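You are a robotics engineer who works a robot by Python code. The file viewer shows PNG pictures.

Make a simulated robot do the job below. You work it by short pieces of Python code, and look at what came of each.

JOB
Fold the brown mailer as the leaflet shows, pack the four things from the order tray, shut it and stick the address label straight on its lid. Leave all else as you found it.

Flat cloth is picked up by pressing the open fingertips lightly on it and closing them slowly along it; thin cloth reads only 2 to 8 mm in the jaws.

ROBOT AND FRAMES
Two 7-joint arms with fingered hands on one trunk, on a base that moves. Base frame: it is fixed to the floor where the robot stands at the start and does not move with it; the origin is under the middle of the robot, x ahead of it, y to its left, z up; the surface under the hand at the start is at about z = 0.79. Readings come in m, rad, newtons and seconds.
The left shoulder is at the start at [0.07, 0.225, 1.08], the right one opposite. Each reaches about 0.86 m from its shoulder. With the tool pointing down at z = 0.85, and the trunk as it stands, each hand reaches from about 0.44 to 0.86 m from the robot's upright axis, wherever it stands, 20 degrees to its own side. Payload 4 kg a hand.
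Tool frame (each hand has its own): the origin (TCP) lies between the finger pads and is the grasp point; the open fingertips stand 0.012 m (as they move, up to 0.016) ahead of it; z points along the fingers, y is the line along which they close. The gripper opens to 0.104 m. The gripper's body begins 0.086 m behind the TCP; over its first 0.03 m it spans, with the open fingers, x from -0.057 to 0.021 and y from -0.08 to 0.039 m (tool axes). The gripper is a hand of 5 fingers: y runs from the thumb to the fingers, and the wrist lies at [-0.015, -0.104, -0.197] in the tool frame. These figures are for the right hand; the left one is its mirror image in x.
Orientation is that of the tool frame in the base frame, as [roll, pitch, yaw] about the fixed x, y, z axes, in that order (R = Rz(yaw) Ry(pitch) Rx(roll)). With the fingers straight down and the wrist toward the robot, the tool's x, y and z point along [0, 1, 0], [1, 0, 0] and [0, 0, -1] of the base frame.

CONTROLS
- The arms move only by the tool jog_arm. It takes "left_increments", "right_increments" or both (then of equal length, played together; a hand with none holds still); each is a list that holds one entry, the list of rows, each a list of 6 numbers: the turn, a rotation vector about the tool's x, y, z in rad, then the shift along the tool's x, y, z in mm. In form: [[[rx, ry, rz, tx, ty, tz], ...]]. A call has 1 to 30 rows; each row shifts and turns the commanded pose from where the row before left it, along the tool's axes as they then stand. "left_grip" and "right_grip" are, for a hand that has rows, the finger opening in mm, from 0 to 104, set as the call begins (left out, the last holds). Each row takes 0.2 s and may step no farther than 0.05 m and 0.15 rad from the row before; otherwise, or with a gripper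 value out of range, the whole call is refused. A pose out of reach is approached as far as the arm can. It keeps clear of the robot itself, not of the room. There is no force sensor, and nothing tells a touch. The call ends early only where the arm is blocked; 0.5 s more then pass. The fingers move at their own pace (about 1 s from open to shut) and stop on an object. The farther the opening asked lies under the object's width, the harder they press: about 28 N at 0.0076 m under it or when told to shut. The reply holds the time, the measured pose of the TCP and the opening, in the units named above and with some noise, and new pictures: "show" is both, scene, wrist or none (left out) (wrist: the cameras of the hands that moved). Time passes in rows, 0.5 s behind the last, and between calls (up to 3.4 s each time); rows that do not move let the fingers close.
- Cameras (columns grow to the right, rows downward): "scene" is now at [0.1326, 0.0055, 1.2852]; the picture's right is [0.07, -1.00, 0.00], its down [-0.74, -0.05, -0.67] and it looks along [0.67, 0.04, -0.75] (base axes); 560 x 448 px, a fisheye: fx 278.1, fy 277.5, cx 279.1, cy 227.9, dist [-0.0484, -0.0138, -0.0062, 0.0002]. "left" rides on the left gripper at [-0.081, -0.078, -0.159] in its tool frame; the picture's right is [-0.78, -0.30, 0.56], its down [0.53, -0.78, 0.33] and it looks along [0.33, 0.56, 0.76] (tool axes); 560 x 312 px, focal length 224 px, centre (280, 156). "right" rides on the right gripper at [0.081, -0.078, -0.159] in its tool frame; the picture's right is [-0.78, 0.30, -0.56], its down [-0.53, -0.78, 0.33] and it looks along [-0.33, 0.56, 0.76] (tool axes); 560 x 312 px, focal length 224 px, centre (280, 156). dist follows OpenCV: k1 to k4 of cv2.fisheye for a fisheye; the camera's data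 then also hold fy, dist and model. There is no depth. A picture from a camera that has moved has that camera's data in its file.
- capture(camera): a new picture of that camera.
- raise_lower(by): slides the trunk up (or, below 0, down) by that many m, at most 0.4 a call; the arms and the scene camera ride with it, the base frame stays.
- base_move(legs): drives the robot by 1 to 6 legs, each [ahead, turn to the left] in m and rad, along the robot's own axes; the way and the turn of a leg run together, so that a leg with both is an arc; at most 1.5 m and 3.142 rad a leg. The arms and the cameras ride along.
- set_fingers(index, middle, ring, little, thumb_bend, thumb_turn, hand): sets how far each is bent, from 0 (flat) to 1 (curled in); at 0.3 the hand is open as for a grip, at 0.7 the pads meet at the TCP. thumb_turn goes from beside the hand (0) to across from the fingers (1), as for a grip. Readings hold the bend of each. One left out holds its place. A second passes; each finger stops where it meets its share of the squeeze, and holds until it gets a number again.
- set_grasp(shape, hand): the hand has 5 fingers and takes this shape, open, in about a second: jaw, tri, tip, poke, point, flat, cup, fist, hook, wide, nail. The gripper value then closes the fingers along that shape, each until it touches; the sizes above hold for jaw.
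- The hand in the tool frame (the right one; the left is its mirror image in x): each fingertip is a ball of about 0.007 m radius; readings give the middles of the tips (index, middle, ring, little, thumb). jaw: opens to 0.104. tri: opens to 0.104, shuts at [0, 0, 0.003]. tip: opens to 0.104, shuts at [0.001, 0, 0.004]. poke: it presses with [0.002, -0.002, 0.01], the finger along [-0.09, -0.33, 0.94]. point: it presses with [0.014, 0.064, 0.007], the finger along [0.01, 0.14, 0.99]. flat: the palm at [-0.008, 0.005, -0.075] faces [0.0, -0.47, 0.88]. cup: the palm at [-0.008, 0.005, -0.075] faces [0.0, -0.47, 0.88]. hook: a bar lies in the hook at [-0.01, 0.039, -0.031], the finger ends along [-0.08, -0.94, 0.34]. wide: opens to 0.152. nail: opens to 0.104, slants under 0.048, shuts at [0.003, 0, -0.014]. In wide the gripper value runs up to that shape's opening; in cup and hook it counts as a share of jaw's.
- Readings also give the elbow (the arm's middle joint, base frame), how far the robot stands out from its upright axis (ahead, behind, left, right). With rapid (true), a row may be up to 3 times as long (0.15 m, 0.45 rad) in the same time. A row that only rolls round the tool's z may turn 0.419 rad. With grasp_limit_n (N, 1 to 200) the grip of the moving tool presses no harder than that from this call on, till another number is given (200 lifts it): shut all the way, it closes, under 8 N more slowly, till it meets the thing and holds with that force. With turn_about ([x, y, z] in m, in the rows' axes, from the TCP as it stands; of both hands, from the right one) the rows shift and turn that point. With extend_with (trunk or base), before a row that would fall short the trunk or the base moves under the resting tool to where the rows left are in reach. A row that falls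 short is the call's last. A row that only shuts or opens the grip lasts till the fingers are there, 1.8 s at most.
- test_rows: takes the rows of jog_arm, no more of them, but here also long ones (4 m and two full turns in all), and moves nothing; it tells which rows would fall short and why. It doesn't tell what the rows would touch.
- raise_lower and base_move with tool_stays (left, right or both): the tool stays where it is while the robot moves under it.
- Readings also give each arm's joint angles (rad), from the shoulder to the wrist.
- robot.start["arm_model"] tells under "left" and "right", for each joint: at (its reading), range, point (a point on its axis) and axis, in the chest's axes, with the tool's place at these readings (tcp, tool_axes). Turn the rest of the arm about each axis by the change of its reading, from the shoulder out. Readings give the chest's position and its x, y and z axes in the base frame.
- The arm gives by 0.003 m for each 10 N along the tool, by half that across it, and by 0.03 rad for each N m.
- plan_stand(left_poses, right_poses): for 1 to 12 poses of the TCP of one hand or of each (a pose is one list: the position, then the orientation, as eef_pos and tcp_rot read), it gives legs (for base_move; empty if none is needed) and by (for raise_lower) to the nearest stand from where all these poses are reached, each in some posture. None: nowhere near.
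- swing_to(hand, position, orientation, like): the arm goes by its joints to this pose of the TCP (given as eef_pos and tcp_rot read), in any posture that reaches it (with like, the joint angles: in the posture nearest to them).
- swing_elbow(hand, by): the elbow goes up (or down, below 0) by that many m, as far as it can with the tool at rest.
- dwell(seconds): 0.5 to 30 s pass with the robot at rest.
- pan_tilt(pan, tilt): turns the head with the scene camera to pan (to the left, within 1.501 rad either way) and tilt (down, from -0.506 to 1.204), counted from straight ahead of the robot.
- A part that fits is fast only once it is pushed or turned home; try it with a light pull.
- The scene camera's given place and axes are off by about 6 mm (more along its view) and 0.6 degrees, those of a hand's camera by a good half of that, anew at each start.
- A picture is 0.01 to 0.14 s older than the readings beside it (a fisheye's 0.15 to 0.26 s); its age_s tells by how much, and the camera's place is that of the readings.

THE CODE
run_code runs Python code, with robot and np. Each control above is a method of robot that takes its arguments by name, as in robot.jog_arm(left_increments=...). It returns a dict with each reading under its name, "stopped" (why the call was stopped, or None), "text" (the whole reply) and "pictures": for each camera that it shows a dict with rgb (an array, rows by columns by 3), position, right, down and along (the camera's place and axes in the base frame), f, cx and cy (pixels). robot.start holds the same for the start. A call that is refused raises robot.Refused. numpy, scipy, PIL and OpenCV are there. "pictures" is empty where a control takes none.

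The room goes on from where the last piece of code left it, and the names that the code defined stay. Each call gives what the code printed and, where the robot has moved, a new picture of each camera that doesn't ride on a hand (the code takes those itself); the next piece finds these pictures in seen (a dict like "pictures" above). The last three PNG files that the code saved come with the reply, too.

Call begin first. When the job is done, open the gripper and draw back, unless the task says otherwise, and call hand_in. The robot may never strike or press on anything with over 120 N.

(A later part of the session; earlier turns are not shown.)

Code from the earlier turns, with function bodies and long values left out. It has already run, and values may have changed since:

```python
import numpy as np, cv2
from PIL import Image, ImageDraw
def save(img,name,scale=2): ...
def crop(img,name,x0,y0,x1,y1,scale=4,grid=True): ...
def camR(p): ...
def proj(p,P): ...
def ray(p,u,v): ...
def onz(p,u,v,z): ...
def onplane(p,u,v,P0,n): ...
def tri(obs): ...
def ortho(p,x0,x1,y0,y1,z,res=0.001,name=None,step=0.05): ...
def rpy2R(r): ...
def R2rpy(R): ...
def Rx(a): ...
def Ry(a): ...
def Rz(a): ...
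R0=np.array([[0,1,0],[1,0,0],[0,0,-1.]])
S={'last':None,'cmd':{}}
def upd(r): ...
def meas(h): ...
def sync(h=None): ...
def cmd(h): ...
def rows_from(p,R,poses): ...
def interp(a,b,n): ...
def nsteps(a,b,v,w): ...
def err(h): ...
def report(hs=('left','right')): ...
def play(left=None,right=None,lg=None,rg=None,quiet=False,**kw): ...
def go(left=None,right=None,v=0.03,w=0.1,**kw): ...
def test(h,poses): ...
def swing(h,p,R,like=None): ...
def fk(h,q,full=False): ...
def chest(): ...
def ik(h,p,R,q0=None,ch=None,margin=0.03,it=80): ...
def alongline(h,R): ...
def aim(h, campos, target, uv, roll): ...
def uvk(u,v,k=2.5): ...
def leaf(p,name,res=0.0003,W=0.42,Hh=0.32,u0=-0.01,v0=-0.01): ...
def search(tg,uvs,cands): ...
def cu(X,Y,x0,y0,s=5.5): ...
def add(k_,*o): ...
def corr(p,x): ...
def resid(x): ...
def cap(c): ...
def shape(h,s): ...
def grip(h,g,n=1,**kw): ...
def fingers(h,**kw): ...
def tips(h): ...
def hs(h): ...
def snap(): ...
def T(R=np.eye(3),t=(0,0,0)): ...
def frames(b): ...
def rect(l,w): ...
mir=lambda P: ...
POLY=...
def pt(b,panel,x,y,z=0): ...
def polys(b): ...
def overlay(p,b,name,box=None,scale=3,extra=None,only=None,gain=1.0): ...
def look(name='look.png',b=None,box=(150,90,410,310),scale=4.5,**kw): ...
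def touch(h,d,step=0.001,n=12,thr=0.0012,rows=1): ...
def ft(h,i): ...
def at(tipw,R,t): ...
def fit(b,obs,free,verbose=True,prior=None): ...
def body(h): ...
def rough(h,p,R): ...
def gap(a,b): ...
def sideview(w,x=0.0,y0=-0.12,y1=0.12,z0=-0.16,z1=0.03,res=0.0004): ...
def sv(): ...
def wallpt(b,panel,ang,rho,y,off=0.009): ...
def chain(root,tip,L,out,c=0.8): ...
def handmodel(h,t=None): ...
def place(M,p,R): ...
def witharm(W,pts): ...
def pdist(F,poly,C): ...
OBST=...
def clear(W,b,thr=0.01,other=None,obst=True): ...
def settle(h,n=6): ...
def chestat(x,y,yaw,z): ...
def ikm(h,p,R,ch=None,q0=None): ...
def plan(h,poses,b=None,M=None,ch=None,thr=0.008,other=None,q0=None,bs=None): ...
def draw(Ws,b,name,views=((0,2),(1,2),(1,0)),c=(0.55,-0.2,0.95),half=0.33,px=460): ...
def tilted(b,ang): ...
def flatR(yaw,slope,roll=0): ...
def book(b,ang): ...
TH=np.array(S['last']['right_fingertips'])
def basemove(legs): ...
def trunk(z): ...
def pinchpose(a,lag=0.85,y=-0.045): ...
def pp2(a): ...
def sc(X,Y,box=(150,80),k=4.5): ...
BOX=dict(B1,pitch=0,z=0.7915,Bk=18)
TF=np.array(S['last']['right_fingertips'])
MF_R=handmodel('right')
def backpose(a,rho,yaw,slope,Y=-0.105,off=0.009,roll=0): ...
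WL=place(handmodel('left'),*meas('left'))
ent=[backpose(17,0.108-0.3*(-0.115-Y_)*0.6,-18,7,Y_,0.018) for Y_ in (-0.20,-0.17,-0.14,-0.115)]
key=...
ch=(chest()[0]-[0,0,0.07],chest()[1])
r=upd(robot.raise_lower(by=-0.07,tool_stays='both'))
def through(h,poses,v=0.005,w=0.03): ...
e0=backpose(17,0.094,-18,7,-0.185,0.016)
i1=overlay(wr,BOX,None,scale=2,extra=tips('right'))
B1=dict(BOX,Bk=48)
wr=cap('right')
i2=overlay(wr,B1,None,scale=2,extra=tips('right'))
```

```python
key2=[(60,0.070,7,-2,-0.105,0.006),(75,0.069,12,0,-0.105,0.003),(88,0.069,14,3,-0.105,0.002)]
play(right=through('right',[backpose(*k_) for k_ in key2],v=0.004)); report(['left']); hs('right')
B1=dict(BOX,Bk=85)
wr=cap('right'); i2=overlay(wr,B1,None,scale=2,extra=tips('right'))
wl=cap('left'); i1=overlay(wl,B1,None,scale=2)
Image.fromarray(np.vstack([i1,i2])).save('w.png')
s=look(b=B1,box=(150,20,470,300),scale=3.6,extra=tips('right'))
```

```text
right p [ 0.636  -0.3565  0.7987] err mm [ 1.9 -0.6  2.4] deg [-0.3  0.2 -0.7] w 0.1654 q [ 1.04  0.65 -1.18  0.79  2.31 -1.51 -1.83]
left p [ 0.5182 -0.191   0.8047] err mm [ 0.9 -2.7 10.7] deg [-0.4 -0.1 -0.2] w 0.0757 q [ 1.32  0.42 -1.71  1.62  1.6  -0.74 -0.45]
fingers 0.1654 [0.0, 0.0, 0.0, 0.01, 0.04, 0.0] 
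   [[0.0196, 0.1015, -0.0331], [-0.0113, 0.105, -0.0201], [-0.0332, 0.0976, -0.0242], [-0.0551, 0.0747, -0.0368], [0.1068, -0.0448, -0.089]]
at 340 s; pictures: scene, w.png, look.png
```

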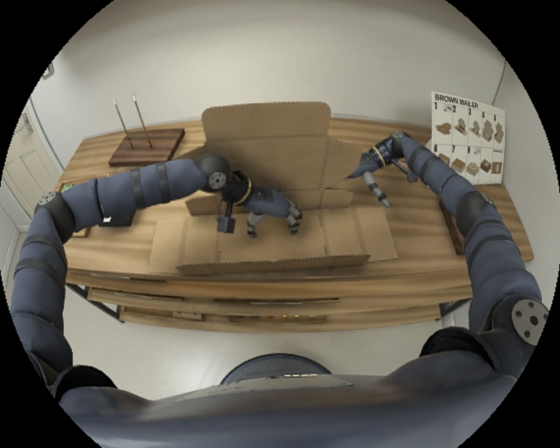

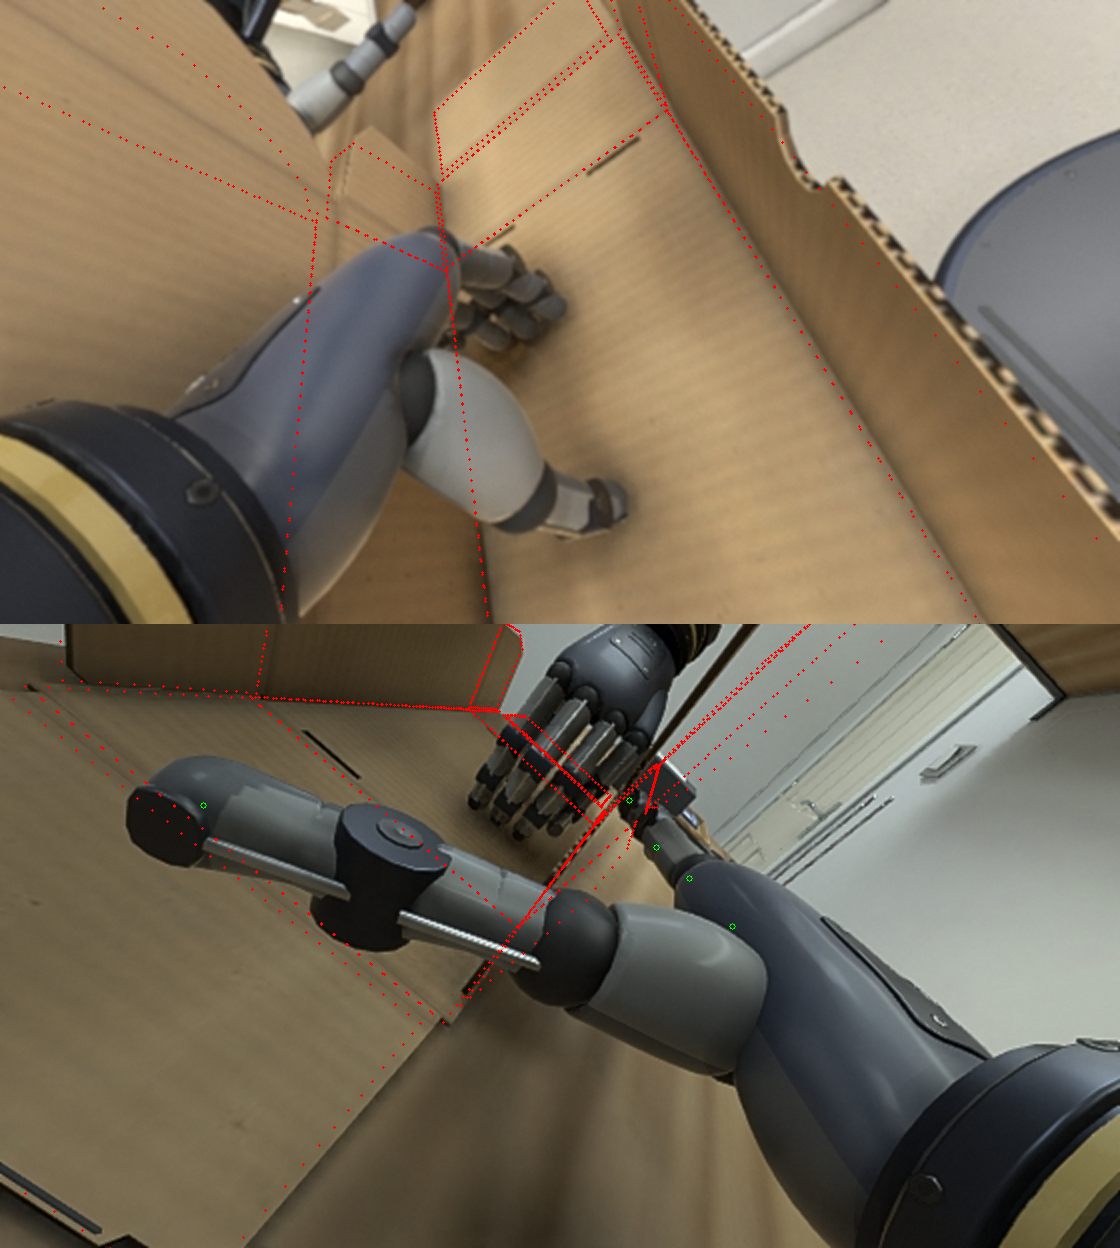

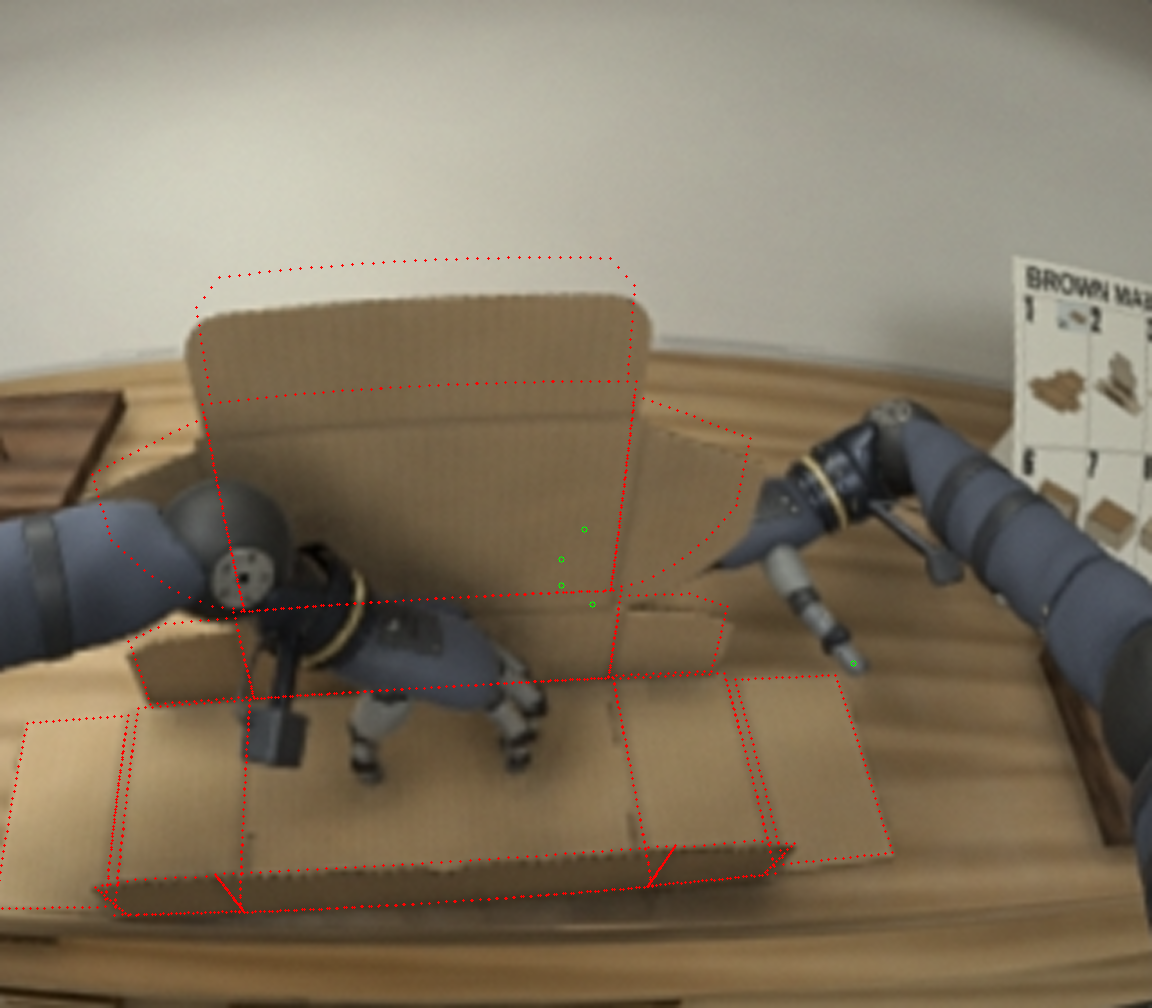

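```python
key3=[(75,0.069,12,0,-0.105,0.006),(60,0.070,7,-2,-0.105,0.010),(45,0.072,0,-2,-0.105,0.012)]
play(right=through('right',[backpose(*k_) for k_ in key3],v=0.005)); hs('right')
s=look(b=dict(BOX,Bk=50),box=(150,20,470,300),scale=3.6,extra=tips('right'))
TFL=TH*np.array([-1,1,1]); MH_L=handmodel('left',TFL)
def lefthold(X,Y,yaw,slope,roll=0,press=0.0):
    R=Rz(-90+BOX['yaw']+yaw)@Ry(slope-28)@Rx(roll)@R0; tt=TFL[:3]@R.T
    p=pt(BOX,'base',X,Y,0.008)-tt[0]; p[2]=BOX['z']+0.008-tt[:,2].min()-press
    return p,R
B137=dict(BOX,Bk=137)
for X,Y,yaw,slope in [(-0.03,0.0,0,20),(-0.035,0.02,0,15),(-0.035,0.02,0,22),(-0.03,0.03,5,18),(-0.03,0.03,-5,18)]:
    P=lefthold(X,Y,yaw,slope); print((X,Y,yaw,slope),np.round((P[0]+TFL[:3]@P[1].T)[:,2],4))
    plan('left',[P],b=B137,M=MH_L,thr=0.012)
key4=[(90,0.069,14,3,-0.105,0.006),(110,0.069,14,5,-0.105,0.006),(125,0.069,12,6,-0.105,0.006),(137,0.069,10,6,-0.105,0.006)]
plan('right',[backpose(*k_) for k_ in key4],bs=[dict(BOX,Bk=k_[0]) for k_ in key4],M=MF_R,thr=0.006)
draw([place(MF_R,*backpose(*key4[-1])),place(MH_L,*lefthold(-0.035,0.02,0,15))],B137,'d.png',c=(0.5,-0.2,0.95));
```

```text
right p [ 0.6705 -0.3528  0.7641] err mm [-0.4 -0.4  0.6] deg [ 0.  -0.1  0.1] w 0.1678 q [ 0.96  0.56 -1.08  0.57  2.37 -1.42 -1.88]
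fingers 0.1678 [0.0, 0.0, 0.0, 0.01, 0.04, 0.0] 
   [[0.0107, 0.0969, -0.0245], [-0.0113, 0.105, -0.0201], [-0.0332, 0.0976, -0.0242], [-0.0551, 0.0747, -0.0368], [0.1068, -0.0448, -0.089]]
(-0.03, 0.0, 0, 20) [0.7997 0.8012 0.7995]
0 [ 0.479 -0.108  0.774] ik 0.0 [ 1.17  0.71 -1.64  1.73  1.83 -0.69 -0.92] [(-15.4, 'palm', 'dL'), (-13.6, 'palm', 'lid'), (-12.3, 'flange', 'dL'), (-9.3, 'ring', 'lid'), (-7.3, 'palm', 'Bk'), (-7.2, 'little', 'Bk'), (-6.4, 'cam', 'dL')]
(-0.035, 0.02, 0, 15) [0.7996 0.8023 0.7995]
0 [ 0.473 -0.09   0.767] ik 0.0 [ 1.07  0.78 -1.57  1.71  1.97 -0.69 -1.13] [(-22.6, 'flange', 'dL'), (-15.1, 'palm', 'dL'), (-12.6, 'palm', 'lid'), (-10.3, 'little', 'Bk'), (-10.3, 'palm', 'Bk'), (-9.3, 'little', 'lid'), (-4.0, 'palm', 'eBL')]
(-0.035, 0.02, 0, 22) [0.7997 0.8007 0.7995]
0 [ 0.473 -0.087  0.777] ik 0.0 [ 1.19  0.76 -1.66  1.76  1.82 -0.71 -0.91] [(-15.7, 'palm', 'dL'), (-11.6, 'flange', 'dL'), (-11.2, 'palm', 'lid'), (-8.5, 'little', 'Bk'), (-7.7, 'ring', 'lid'), (-5.5, 'little', 'lid'), (-2.9, 'palm', 'Bk')]
(-0.03, 0.03, 5, 18) [0.7997 0.8016 0.7995]
0 [ 0.47  -0.079  0.772] ik 0.0 [ 1.13  0.82 -1.64  1.79  1.85 -0.62 -0.94] [(-23.0, 'flange', 'dL'), (-15.7, 'palm', 'dL'), (-8.8, 'palm', 'lid'), (-8.1, 'little', 'Bk'), (-7.6, 'little', 'lid'), (-6.8, 'little', 'dL'), (-5.6, 'palm', 'Bk')]
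(-0.03, 0.03, -5, 18) [0.7997 0.8016 0.7995]
0 [ 0.484 -0.079  0.772] ik 0.0 [ 1.12  0.74 -1.57  1.64  1.99 -0.81 -1.19] [(-14.8, 'palm', 'dL'), (-11.9, 'palm', 'lid'), (-9.3, 'ring', 'lid'), (-7.9, 'little', 'Bk'), (-7.1, 'palm', 'Bk'), (-3.3, 'ring', 'Bk'), (-3.1, 'flange', 'dL')]
0 [ 0.636 -0.356  0.796] ik 0.0 [ 1.03  0.63 -1.16  0.76  2.29 -1.53 -1.84] [(-2.5, 'indextip', 'Bk'), (-1.0, 'index', 'Bk'), (1.7, 'index', 'lid'), (2.5, 'index', 'dR'), (3.1, 'index', 'eBR')]
1 [ 0.612 -0.36   0.797] ik 0.0 [ 0.99  0.74 -1.16  0.98  2.28 -1.44 -1.77] [(-2.5, 'indextip', 'Bk'), (0.9, 'index', 'Bk'), (5.1, 'index', 'lid')]
2 [ 0.594 -0.363  0.791] ik 0.0 [ 0.93  0.82 -1.16  1.13  2.28 -1.35 -1.72] [(-2.5, 'indextip', 'Bk'), (1.9, 'index', 'Bk')]
3 [ 0.579 -0.365  0.783] ik 0.0 [ 0.88  0.87 -1.15  1.22  2.29 -1.27 -1.7 ] [(-2.5, 'indextip', 'Bk'), (2.5, 'index', 'Bk')]
at 343 s; pictures: scene, look.png, d.png
```

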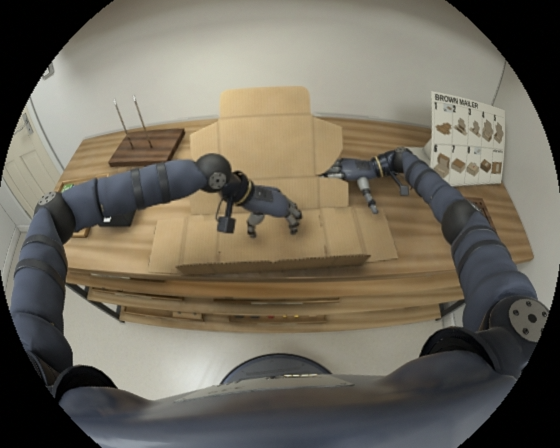

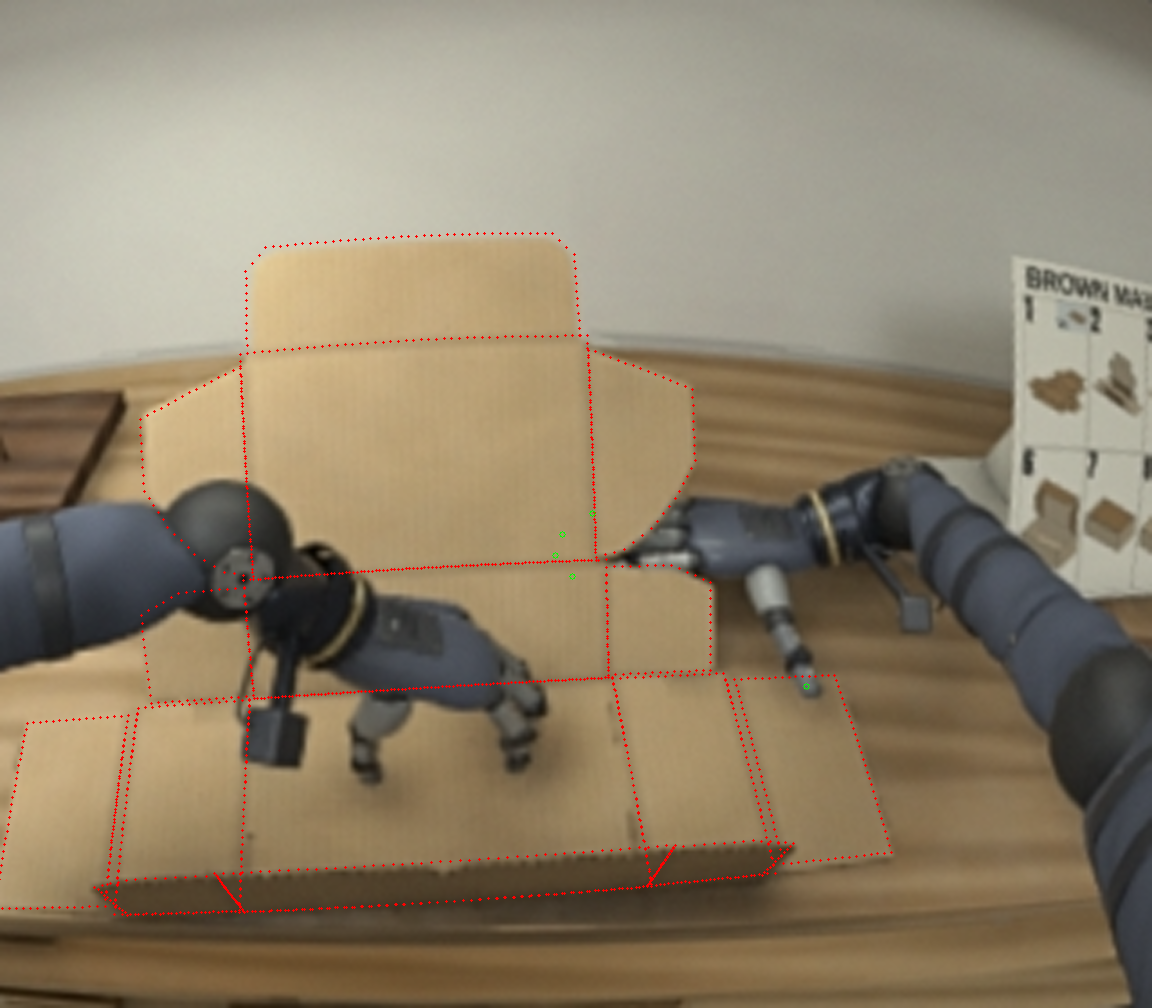

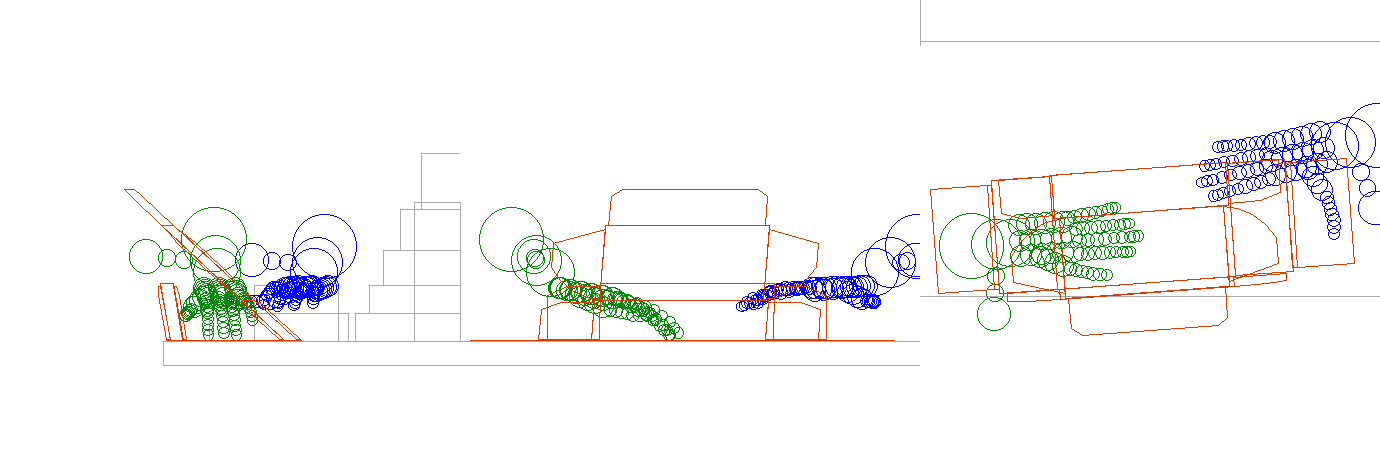

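```python
import itertools
def minclear(W,b,skip=('base','table')):
    C,r=W[0][:,:3],W[0][:,3]; f=frames(b); tipm=np.array([n in('indextip','middletip','ringtip') for n in W[1]]); m=1
    for k_ in ('F','eFL','Bk','eBL','lid','dL','tuck'): m=min(m,(pdist(f[k_],POLY[k_],C)-r-0.001).min())
    lo=(C[:,2]-r-0.7925)[[n not in('indextip','middletip','ringtip','index','middle','ring') for n in W[1]]].min()
    return min(m,lo+0.003)
B136=dict(BOX,Bk=136)
out=[]
for nm,thumb in (('tuck',TFL[4]),('abd',TF[4]*[-1,1,1])):
    t=TFL.copy(); t[4]=thumb; M=handmodel('left',t)
    for X,Y,yaw,slope in itertools.product([-0.065,-0.055,-0.045,-0.035],[0.0,0.025,0.05,0.075],[-10,-5,0,5,10],[0,4,8]):
        out.append((minclear(place(M,*lefthold(X,Y,yaw,slope)),B136),nm,X,Y,yaw,slope))
for nm in ('tuck','abd'):
  for Y in [0.0,0.025,0.05,0.075]:
    print(sorted([o for o in out if o[1]==nm and o[3]==Y],reverse=True)[:2])
```

```text
[(np.float64(0.0023196831888679078), 'tuck', -0.035, 0.0, 0, 0), (np.float64(0.0020268949832448714), 'tuck', -0.035, 0.0, 5, 0)]
[(np.float64(0.005974296685851327), 'tuck', -0.035, 0.025, 5, 0), (np.float64(0.004418385328788779), 'tuck', -0.045, 0.025, -5, 0)]
[(np.float64(0.005974296685851334), 'tuck', -0.035, 0.05, 5, 0), (np.float64(0.005105038035863295), 'tuck', -0.045, 0.05, -5, 0)]
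[(np.float64(0.005974296685851361), 'tuck', -0.035, 0.075, 5, 0), (np.float64(0.005105038035863328), 'tuck', -0.045, 0.075, -5, 0)]
[(np.float64(-0.007040493483948528), 'abd', -0.065, 0.0, -10, 0), (np.float64(-0.007041004659258138), 'abd', -0.035, 0.0, 0, 0)]
[(np.float64(-0.0062959992109372954), 'abd', -0.055, 0.025, -10, 0), (np.float64(-0.006463411236838616), 'abd', -0.065, 0.025, -10, 4)]
[(np.float64(0.001202936546230782), 'abd', -0.055, 0.05, -10, 0), (np.float64(-0.0009202044744512075), 'abd', -0.065, 0.05, -10, 4)]
[(np.float64(0.009640687089116272), 'abd', -0.055, 0.075, -5, 4), (np.float64(0.009630917222542935), 'abd', -0.065, 0.075, -10, 4)]
at 343 s; pictures: none, as the robot has not moved
```

```python
p,R=cmd('left'); go(left=(p+[0,0,0.02],R),v=0.005); go(left=(p+[-0.01,0.06,0.11],R),v=0.02)
shape('left','flat'); fingers('left',index=0.1,middle=0.08,ring=0.1); settle('left',8); hs('left')
TFL=np.array(S['last']['left_fingertips']); MH_L=handmodel('left')
P=lefthold(-0.037,0.025,3,1); print(np.round((P[0]+TFL@P[1].T),4))
plan('left',[P],b=B136,M=MH_L,thr=0.012)
print(test('left',[(P[0]+[0,0,0.1],P[1]),P]))
go(left=(P[0]+[0.01,0,0.11],P[1]),v=0.02,w=0.07)
go(left=(P[0]+[0,0,0.012],P[1]),v=0.012)
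s=look(b=dict(BOX,Bk=49),box=(130,60,430,300),scale=3.8,extra=tips('left'))
wl=cap('left'); overlay(wl,dict(BOX,Bk=49),'w.png',scale=2.5,extra=tips('left'));
```

```text
left p [ 0.518  -0.1892  0.8144] err mm [ 0.7 -0.9  0.4] deg [-0.1  0.2 -0.1] w 0.08 q [ 1.34  0.42 -1.7   1.64  1.6  -0.76 -0.43]
left p [ 0.5079 -0.1264  0.9057] err mm [0.6 1.9 1.7] deg [-0.1  0.1 -0.1] w 0.08 q [ 1.48  0.63 -1.6   1.81  1.76 -0.91 -0.47]
fingers 0.0391 [0.1, 0.08, 0.1, 0.02, 0.33, 0.05] 
   [[-0.01, 0.0857, -0.0136], [0.0113, 0.0946, -0.0086], [0.0303, 0.0855, -0.0132], [0.0535, 0.0741, -0.033], [-0.0409, 0.0554, -0.0468]]
[[ 0.4666 -0.167   0.7999]
 [ 0.489  -0.1744  0.7995]
 [ 0.5066 -0.1619  0.7995]
 [ 0.5272 -0.14    0.812 ]
 [ 0.4306 -0.1292  0.8158]]
0 [ 0.468 -0.096  0.749] ik 0.0 [ 0.8   0.8  -1.36  1.63  2.24 -0.68 -1.51] [(-0.5, 'middletip', 'base'), (-0.5, 'ringtip', 'base'), (-0.1, 'indextip', 'base'), (2.0, 'middletip', 'table'), (2.0, 'ringtip', 'table'), (2.4, 'indextip', 'table'), (4.7, 'ring', 'base')]
every row is in reach
left fingertips at the last pose, as now bent (base frame): [[0.467, -0.168, 0.801], [0.489, -0.175, 0.802], [0.506, -0.163, 0.801], [0.528, -0.141, 0.813], [0.431, -0.13, 0.818]]
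left p [ 0.4793 -0.0974  0.861 ] err mm [ 1.6 -1.3  2.1] deg [-0.  -0.1 -0.2] w 0.0391 q [ 1.02  0.89 -1.36  1.83  2.19 -0.71 -1.21]
left p [ 0.4678 -0.0971  0.7634] err mm [ 0.1 -1.   2.5] deg [ 0.1  0.1 -0.2] w 0.0391 q [ 0.81  0.81 -1.34  1.67  2.21 -0.69 -1.46]
at 352 s; pictures: scene, look.png, w.png
```

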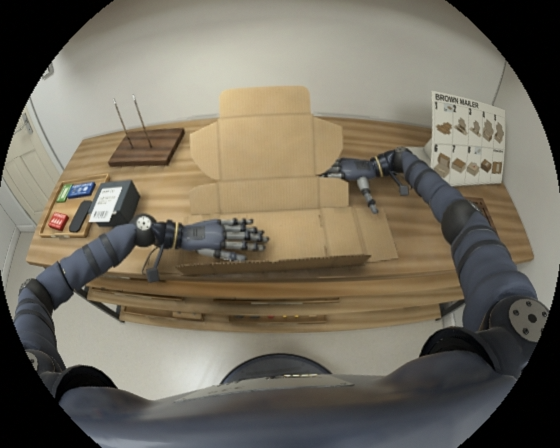

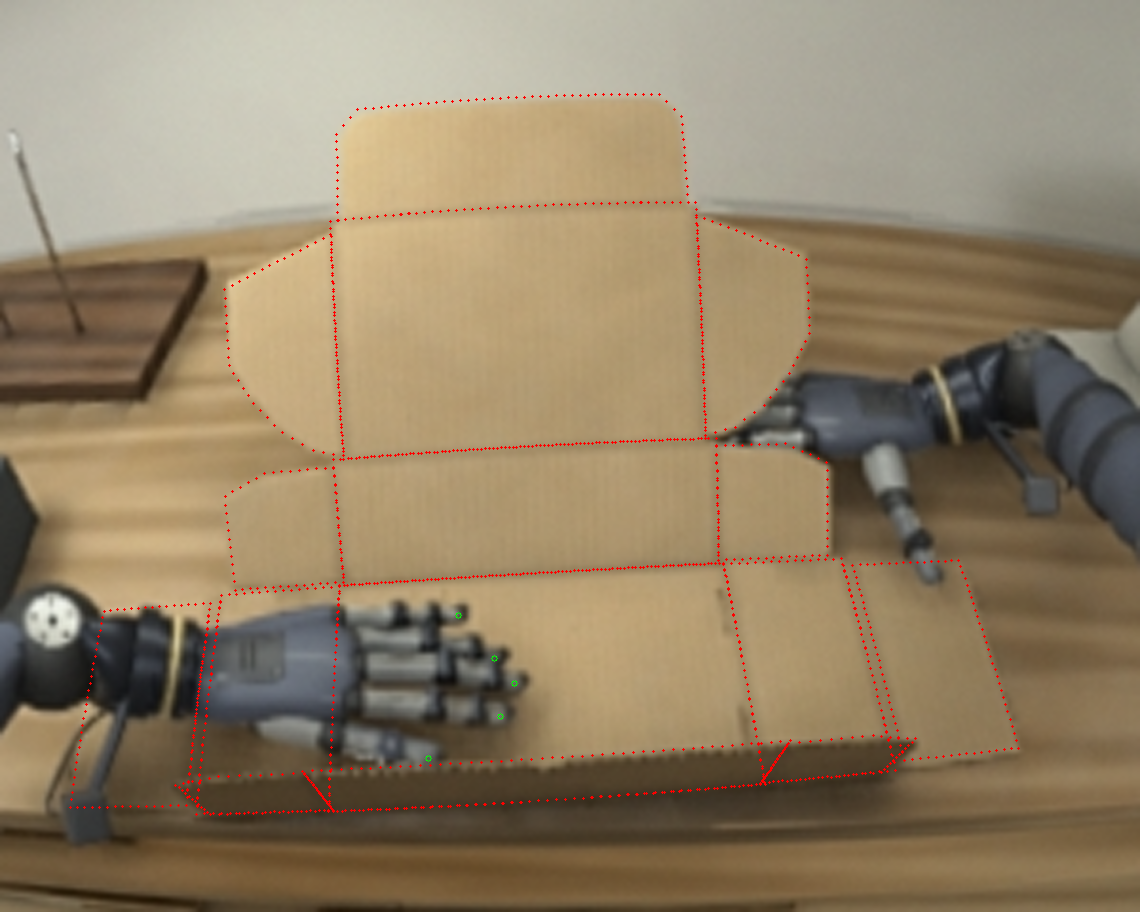

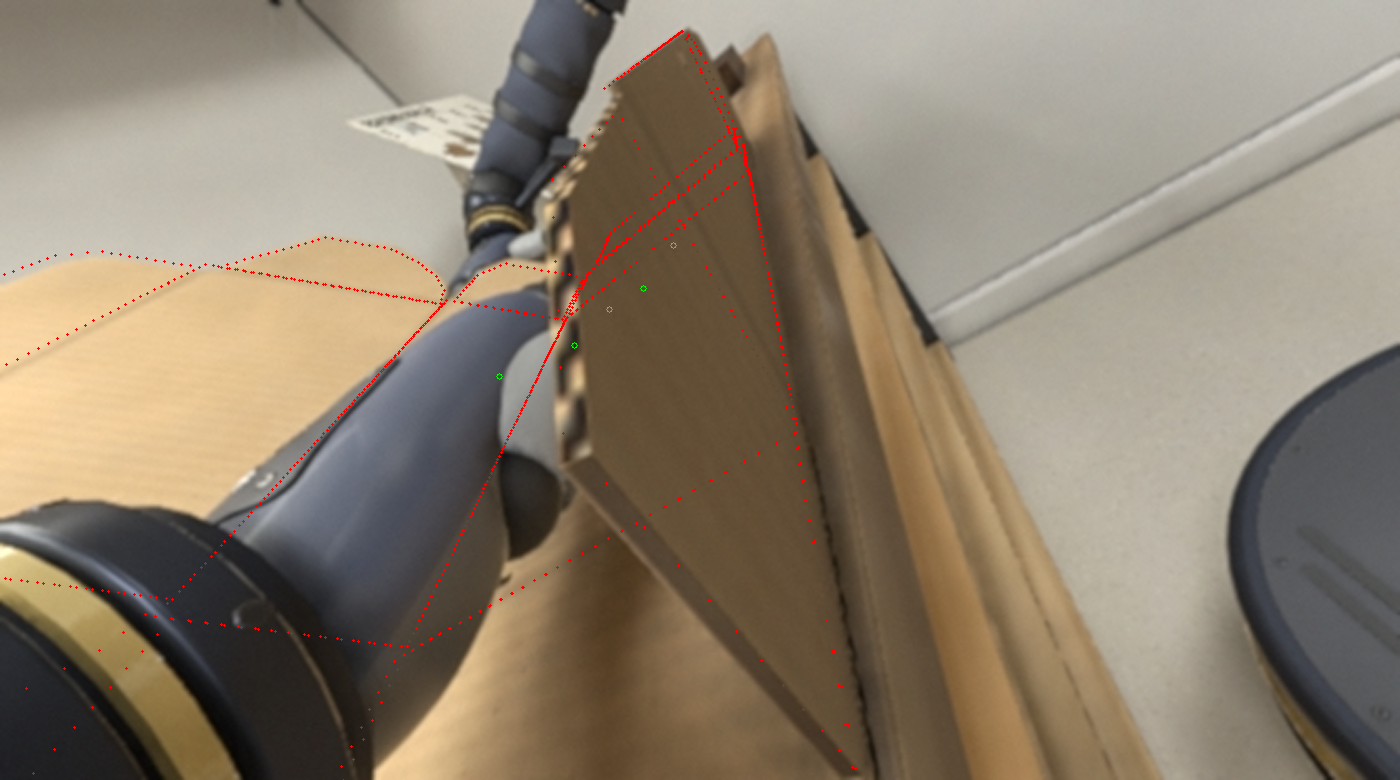

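```python
go(left=(P[0]+[0,0,-0.011],P[1]),v=0.003); print(tips('left')[:,2]); hs('left')
key4=[(60,0.070,7,-2,-0.105,0.008),(75,0.069,12,0,-0.105,0.007),(90,0.069,14,3,-0.102,0.007),(110,0.069,14,5,-0.10,0.007)]
play(right=through('right',[backpose(*k_) for k_ in key4],v=0.004)); report(['left']); hs('right')
B1=dict(BOX,Bk=110)
wr=cap('right'); i2=overlay(wr,B1,None,scale=2,extra=tips('right'))
wl=cap('left'); i1=overlay(wl,B1,None,scale=2)
Image.fromarray(np.vstack([i1,i2])).save('w.png')
s=look(b=B1,box=(130,60,450,320),scale=3.6,extra=tips('right'))
```

```text
left p [ 0.4675 -0.0972  0.7443] err mm [-0.2 -1.1  6.4] deg [-1.  -0.5 -0.2] w 0.0391 q [ 0.77  0.79 -1.33  1.61  2.26 -0.7  -1.56]
[0.7991 0.7981 0.7977 0.8106 0.8114]
fingers 0.0391 [0.08, 0.07, 0.09, 0.0, 0.33, 0.05] 
   [[-0.0103, 0.0888, -0.0149], [0.0107, 0.0953, -0.0101], [0.0308, 0.0878, -0.0135], [0.054, 0.0748, -0.0349], [-0.0409, 0.0554, -0.0468]]
right p [ 0.6128 -0.3528  0.8029] err mm [-0.3  1.8  5.5] deg [ 0.7  0.7 -0.3] w 0.1657 q [ 1.    0.74 -1.17  0.99  2.3  -1.44 -1.75]
left p [ 0.4675 -0.0969  0.7444] err mm [-0.2 -0.8  6.5] deg [-1.1 -0.6 -0.1] w 0.0384 q [ 0.77  0.79 -1.33  1.61  2.26 -0.7  -1.56]
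fingers 0.1657 [0.0, 0.0, 0.0, 0.01, 0.03, 0.0] 
   [[0.0182, 0.0989, -0.0277], [-0.0113, 0.105, -0.0201], [-0.0332, 0.0976, -0.0242], [-0.0551, 0.0747, -0.0368], [0.1068, -0.0448, -0.089]]
at 359 s; pictures: scene, w.png, look.png
```

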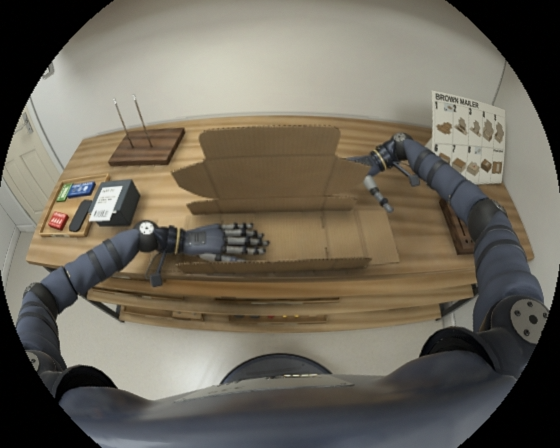

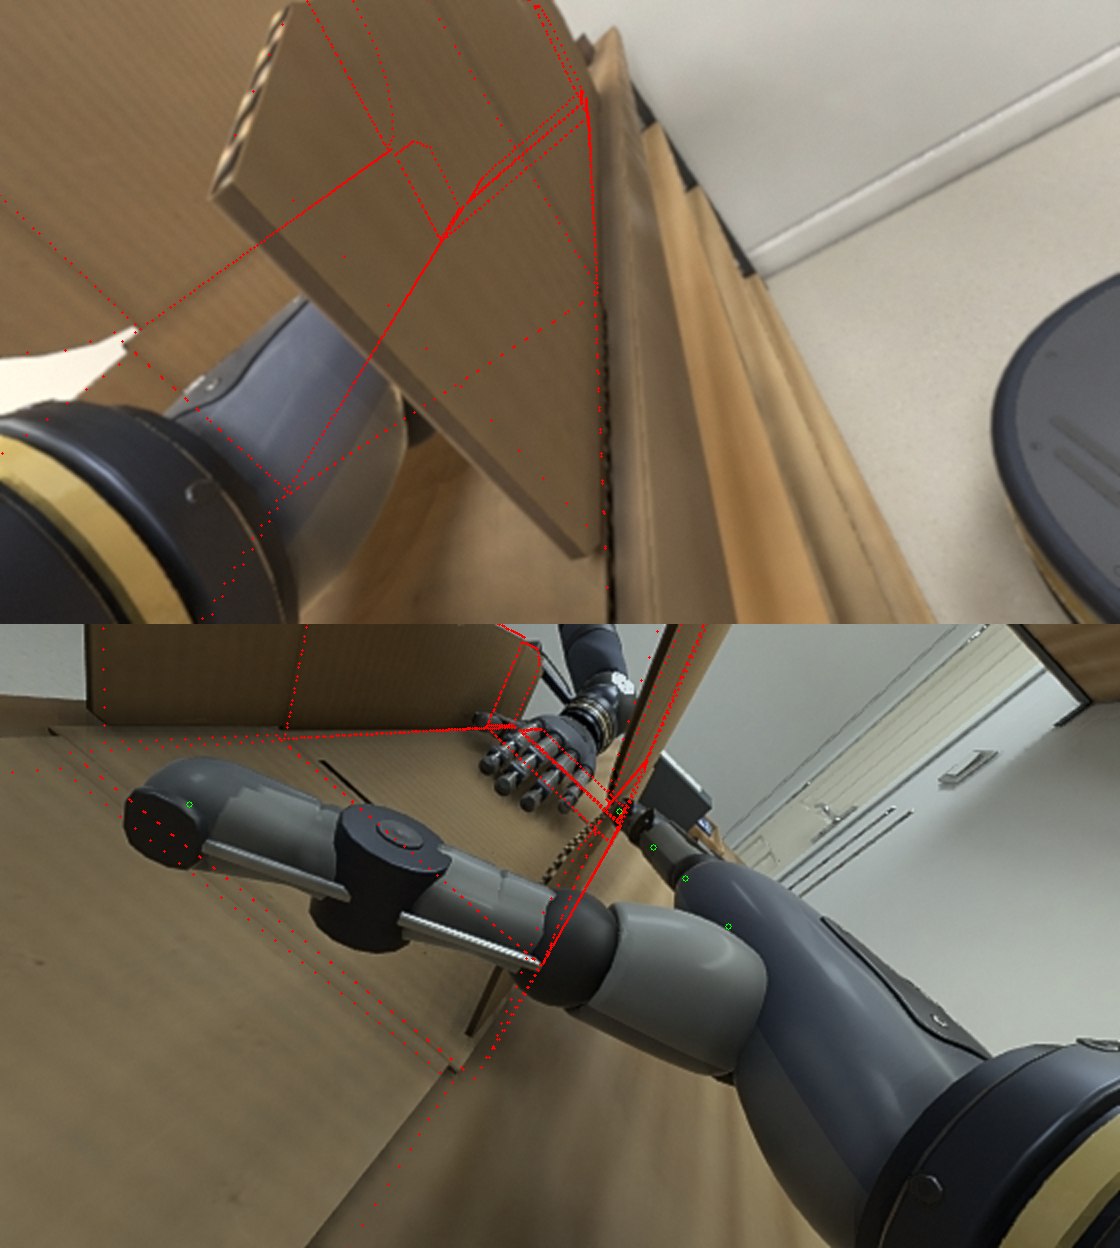

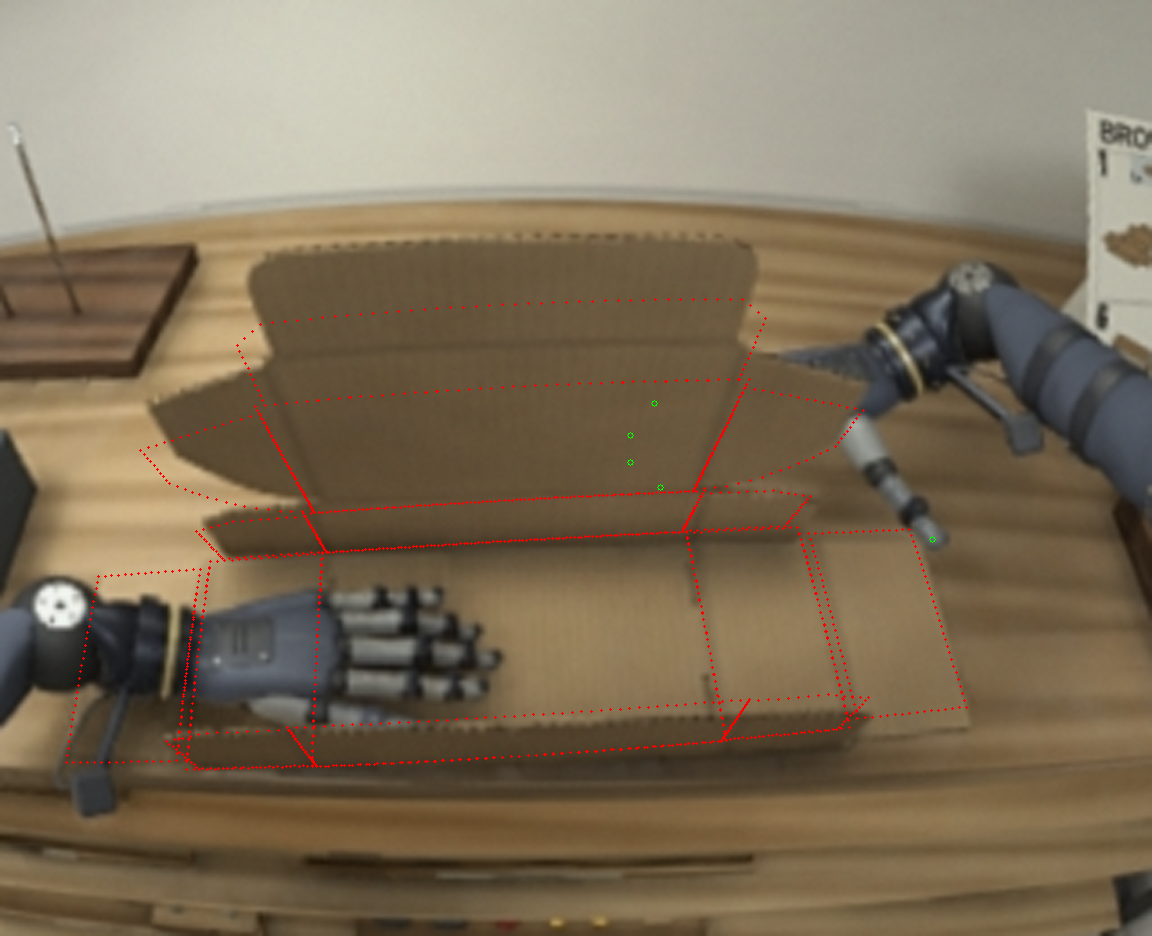

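```python
def sc(X,Y,box=(130,60),k=3.6): return cu(X,Y,box[0],box[1],k)
obs=[(s,'base',0.083,-0.126,*sc(688,541)),(s,'base',0.083,0.126,*sc(328,553)),(s,'iR',0.081,-0.075,*sc(970,728)),(s,'iR',0.081,0.075,*sc(916,545)),
(s,'lid',0.158,-0.116,*sc(743,342)),(s,'lid',0.158,0.116,*sc(272,356)),(s,'dL',0.073,-0.120,*sc(149,403)),(s,'eBL',0.076,-0.066,*sc(203,521)),(s,'eFR',0.076,-0.066,*sc(873,715)),(s,'eFL',0.076,0.066,*sc(164,737)),(wl,'eFL',0.076,0.066,*uvk(222,190,2)),(wl,'eFL',0.076,0.002,*uvk(592,557,2))]
BOX=fit(dict(BOX,Bk=104),obs,['x','y','yaw','Bk','lid','F'])
go(left=(P[0]+[0,0,-0.014],P[1]),v=0.002)
key4=[(113,0.072,14,5,-0.10,0.007),(122,0.073,13,6,-0.10,0.007),(132,0.074,12,6,-0.10,0.007)]
play(right=through('right',[backpose(*k_) for k_ in key4],v=0.003)); report(['left']); hs('right')
B1=dict(BOX,Bk=130)
wr=cap('right'); i2=overlay(wr,B1,None,scale=2,extra=tips('right'))
wl=cap('left'); i1=overlay(wl,B1,None,scale=2)
Image.fromarray(np.vstack([i1,i2])).save('w.png')
s=look(b=B1,box=(130,60,450,320),scale=3.6,extra=tips('right'))
```

```text
{'x': 0.5007, 'y': -0.1914, 'yaw': 2.3308, 'Bk': 104.4424, 'lid': -2.2294, 'F': 78.6915} res [ 1.   1.1  0.7  1.   0.5  1.3  1.3  0.2  0.8  0.6 20.1  1. ]
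left p [ 0.469  -0.096   0.7415] err mm [1.3 0.1 6.6] deg [-1.1 -0.7 -0.2] w 0.0397 q [ 0.76  0.79 -1.32  1.6   2.26 -0.7  -1.57]
right p [ 0.5752 -0.3642  0.7928] err mm [ 1.9 -0.7  1.6] deg [-0.2  0.2 -0.3] w 0.1705 q [ 0.91  0.91 -1.18  1.28  2.31 -1.25 -1.67]
left p [ 0.4696 -0.0971  0.7425] err mm [ 1.9 -1.   7.6] deg [-1.2 -0.4 -0.2] w 0.0383 q [ 0.76  0.78 -1.32  1.6   2.26 -0.7  -1.56]
fingers 0.1705 [0.0, 0.0, 0.0, 0.01, 0.02, 0.0] 
   [[0.009, 0.1005, -0.03], [-0.0113, 0.105, -0.0201], [-0.0332, 0.0976, -0.0242], [-0.0551, 0.0747, -0.0368], [0.1068, -0.0448, -0.089]]
at 364 s; pictures: scene, w.png, look.png
```

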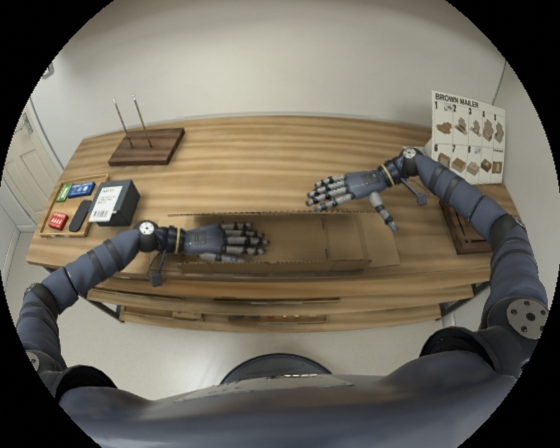

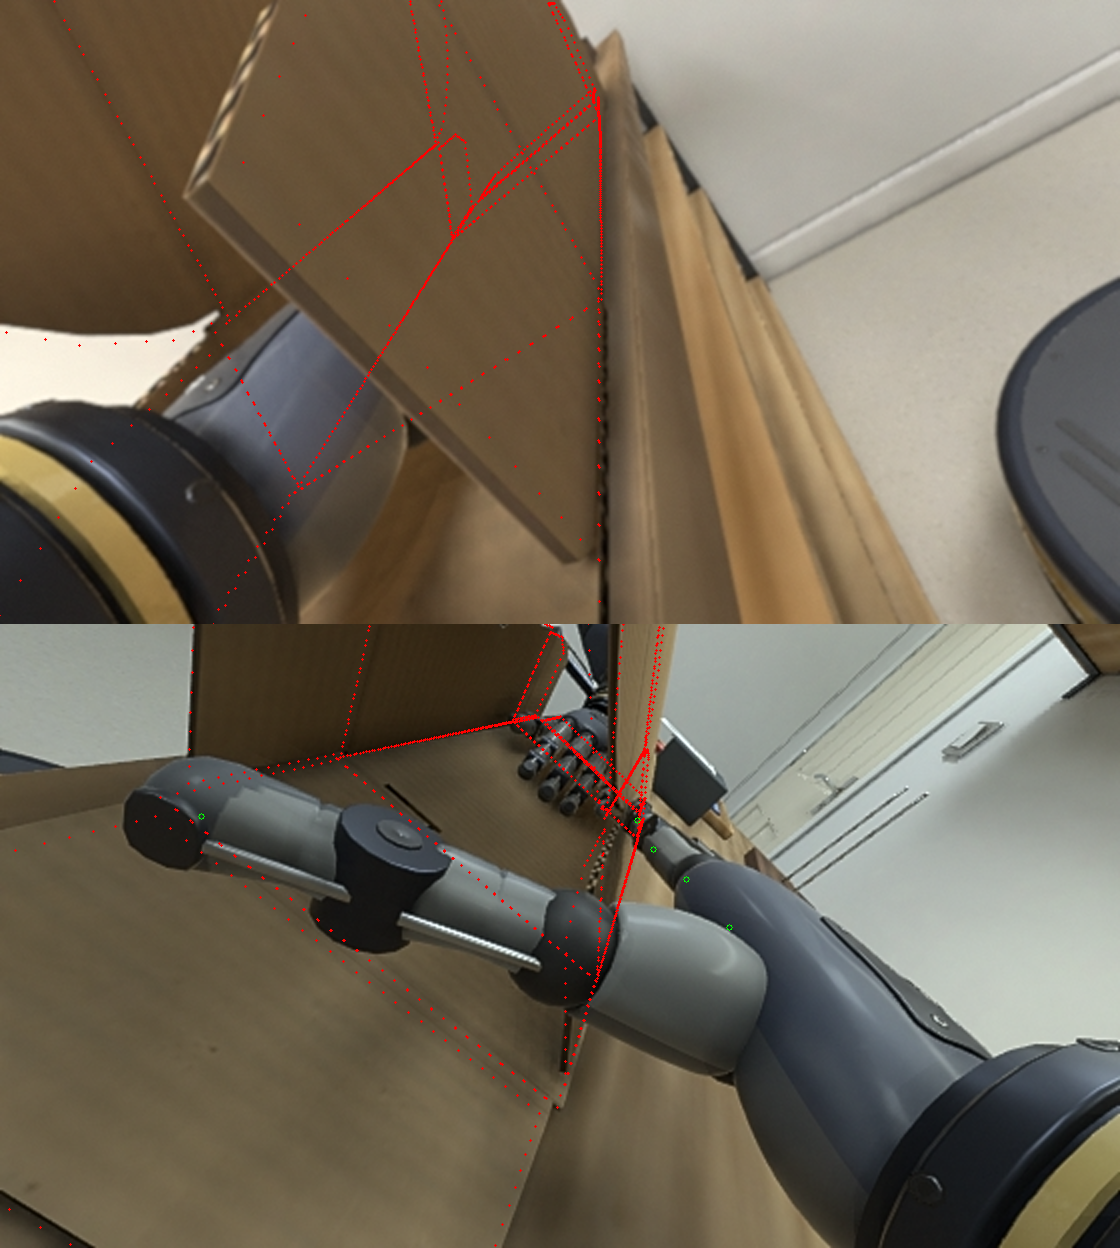

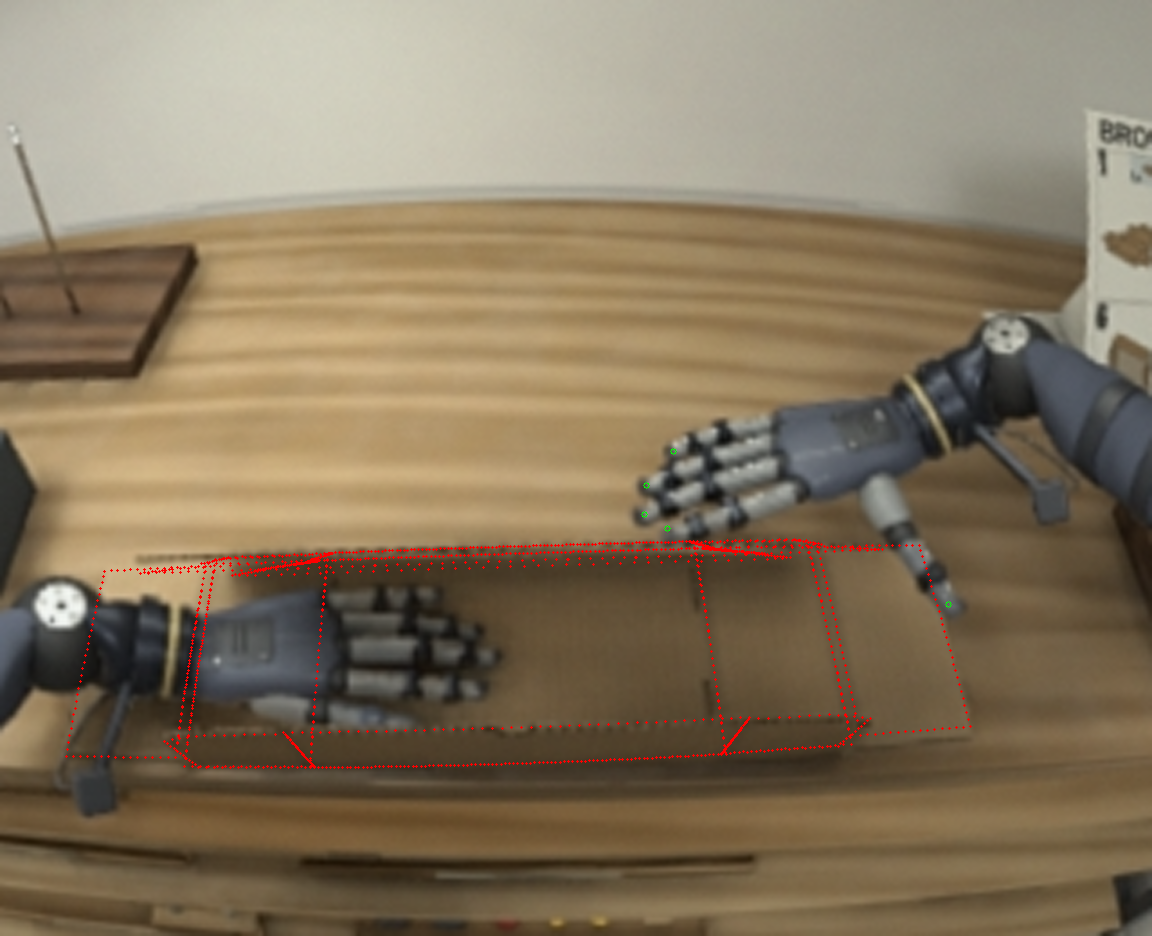

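```python
BOX.update(x=0.4995,yaw=1.8,lid=0)
play(right=through('right',[backpose(140,0.074,12,6,-0.10,0.007)],v=0.003)); report(['left'])
upd(robot.dwell(seconds=6))
wr=cap('right'); i2=overlay(wr,dict(BOX,Bk=136),None,scale=2,extra=tips('right'))
key5=[(125,0.073,13,6,-0.10,0.009),(110,0.072,14,5,-0.10,0.009),(90,0.070,14,3,-0.10,0.009),(70,0.069,10,0,-0.105,0.009)]
play(right=through('right',[backpose(*k_) for k_ in key5],v=0.005))
B1=dict(BOX,Bk=90)
wr=cap('right'); i1=overlay(wr,B1,None,scale=2,extra=tips('right'))
Image.fromarray(np.vstack([i2,i1])).save('w.png')
s=look(b=B1,box=(130,60,450,320),scale=3.6,extra=tips('right'))
```

```text
right p [ 0.5627 -0.3642  0.7887] err mm [0.  0.3 4.3] deg [ 0.4  0.3 -0.1] w 0.1689 q [ 0.88  0.93 -1.18  1.32  2.32 -1.22 -1.68]
left p [ 0.4691 -0.0964  0.7436] err mm [ 1.4 -0.3  8.7] deg [-1.5 -0.8 -0.1] w 0.0383 q [ 0.76  0.78 -1.32  1.6   2.27 -0.7  -1.57]
right p [ 0.6447 -0.3618  0.7866] err mm [ 1.6 -0.5  1.3] deg [-0.2 -0.  -0.1] w 0.1677 q [ 0.98  0.66 -1.11  0.77  2.34 -1.46 -1.83]
at 376 s; pictures: scene, w.png, look.png
```

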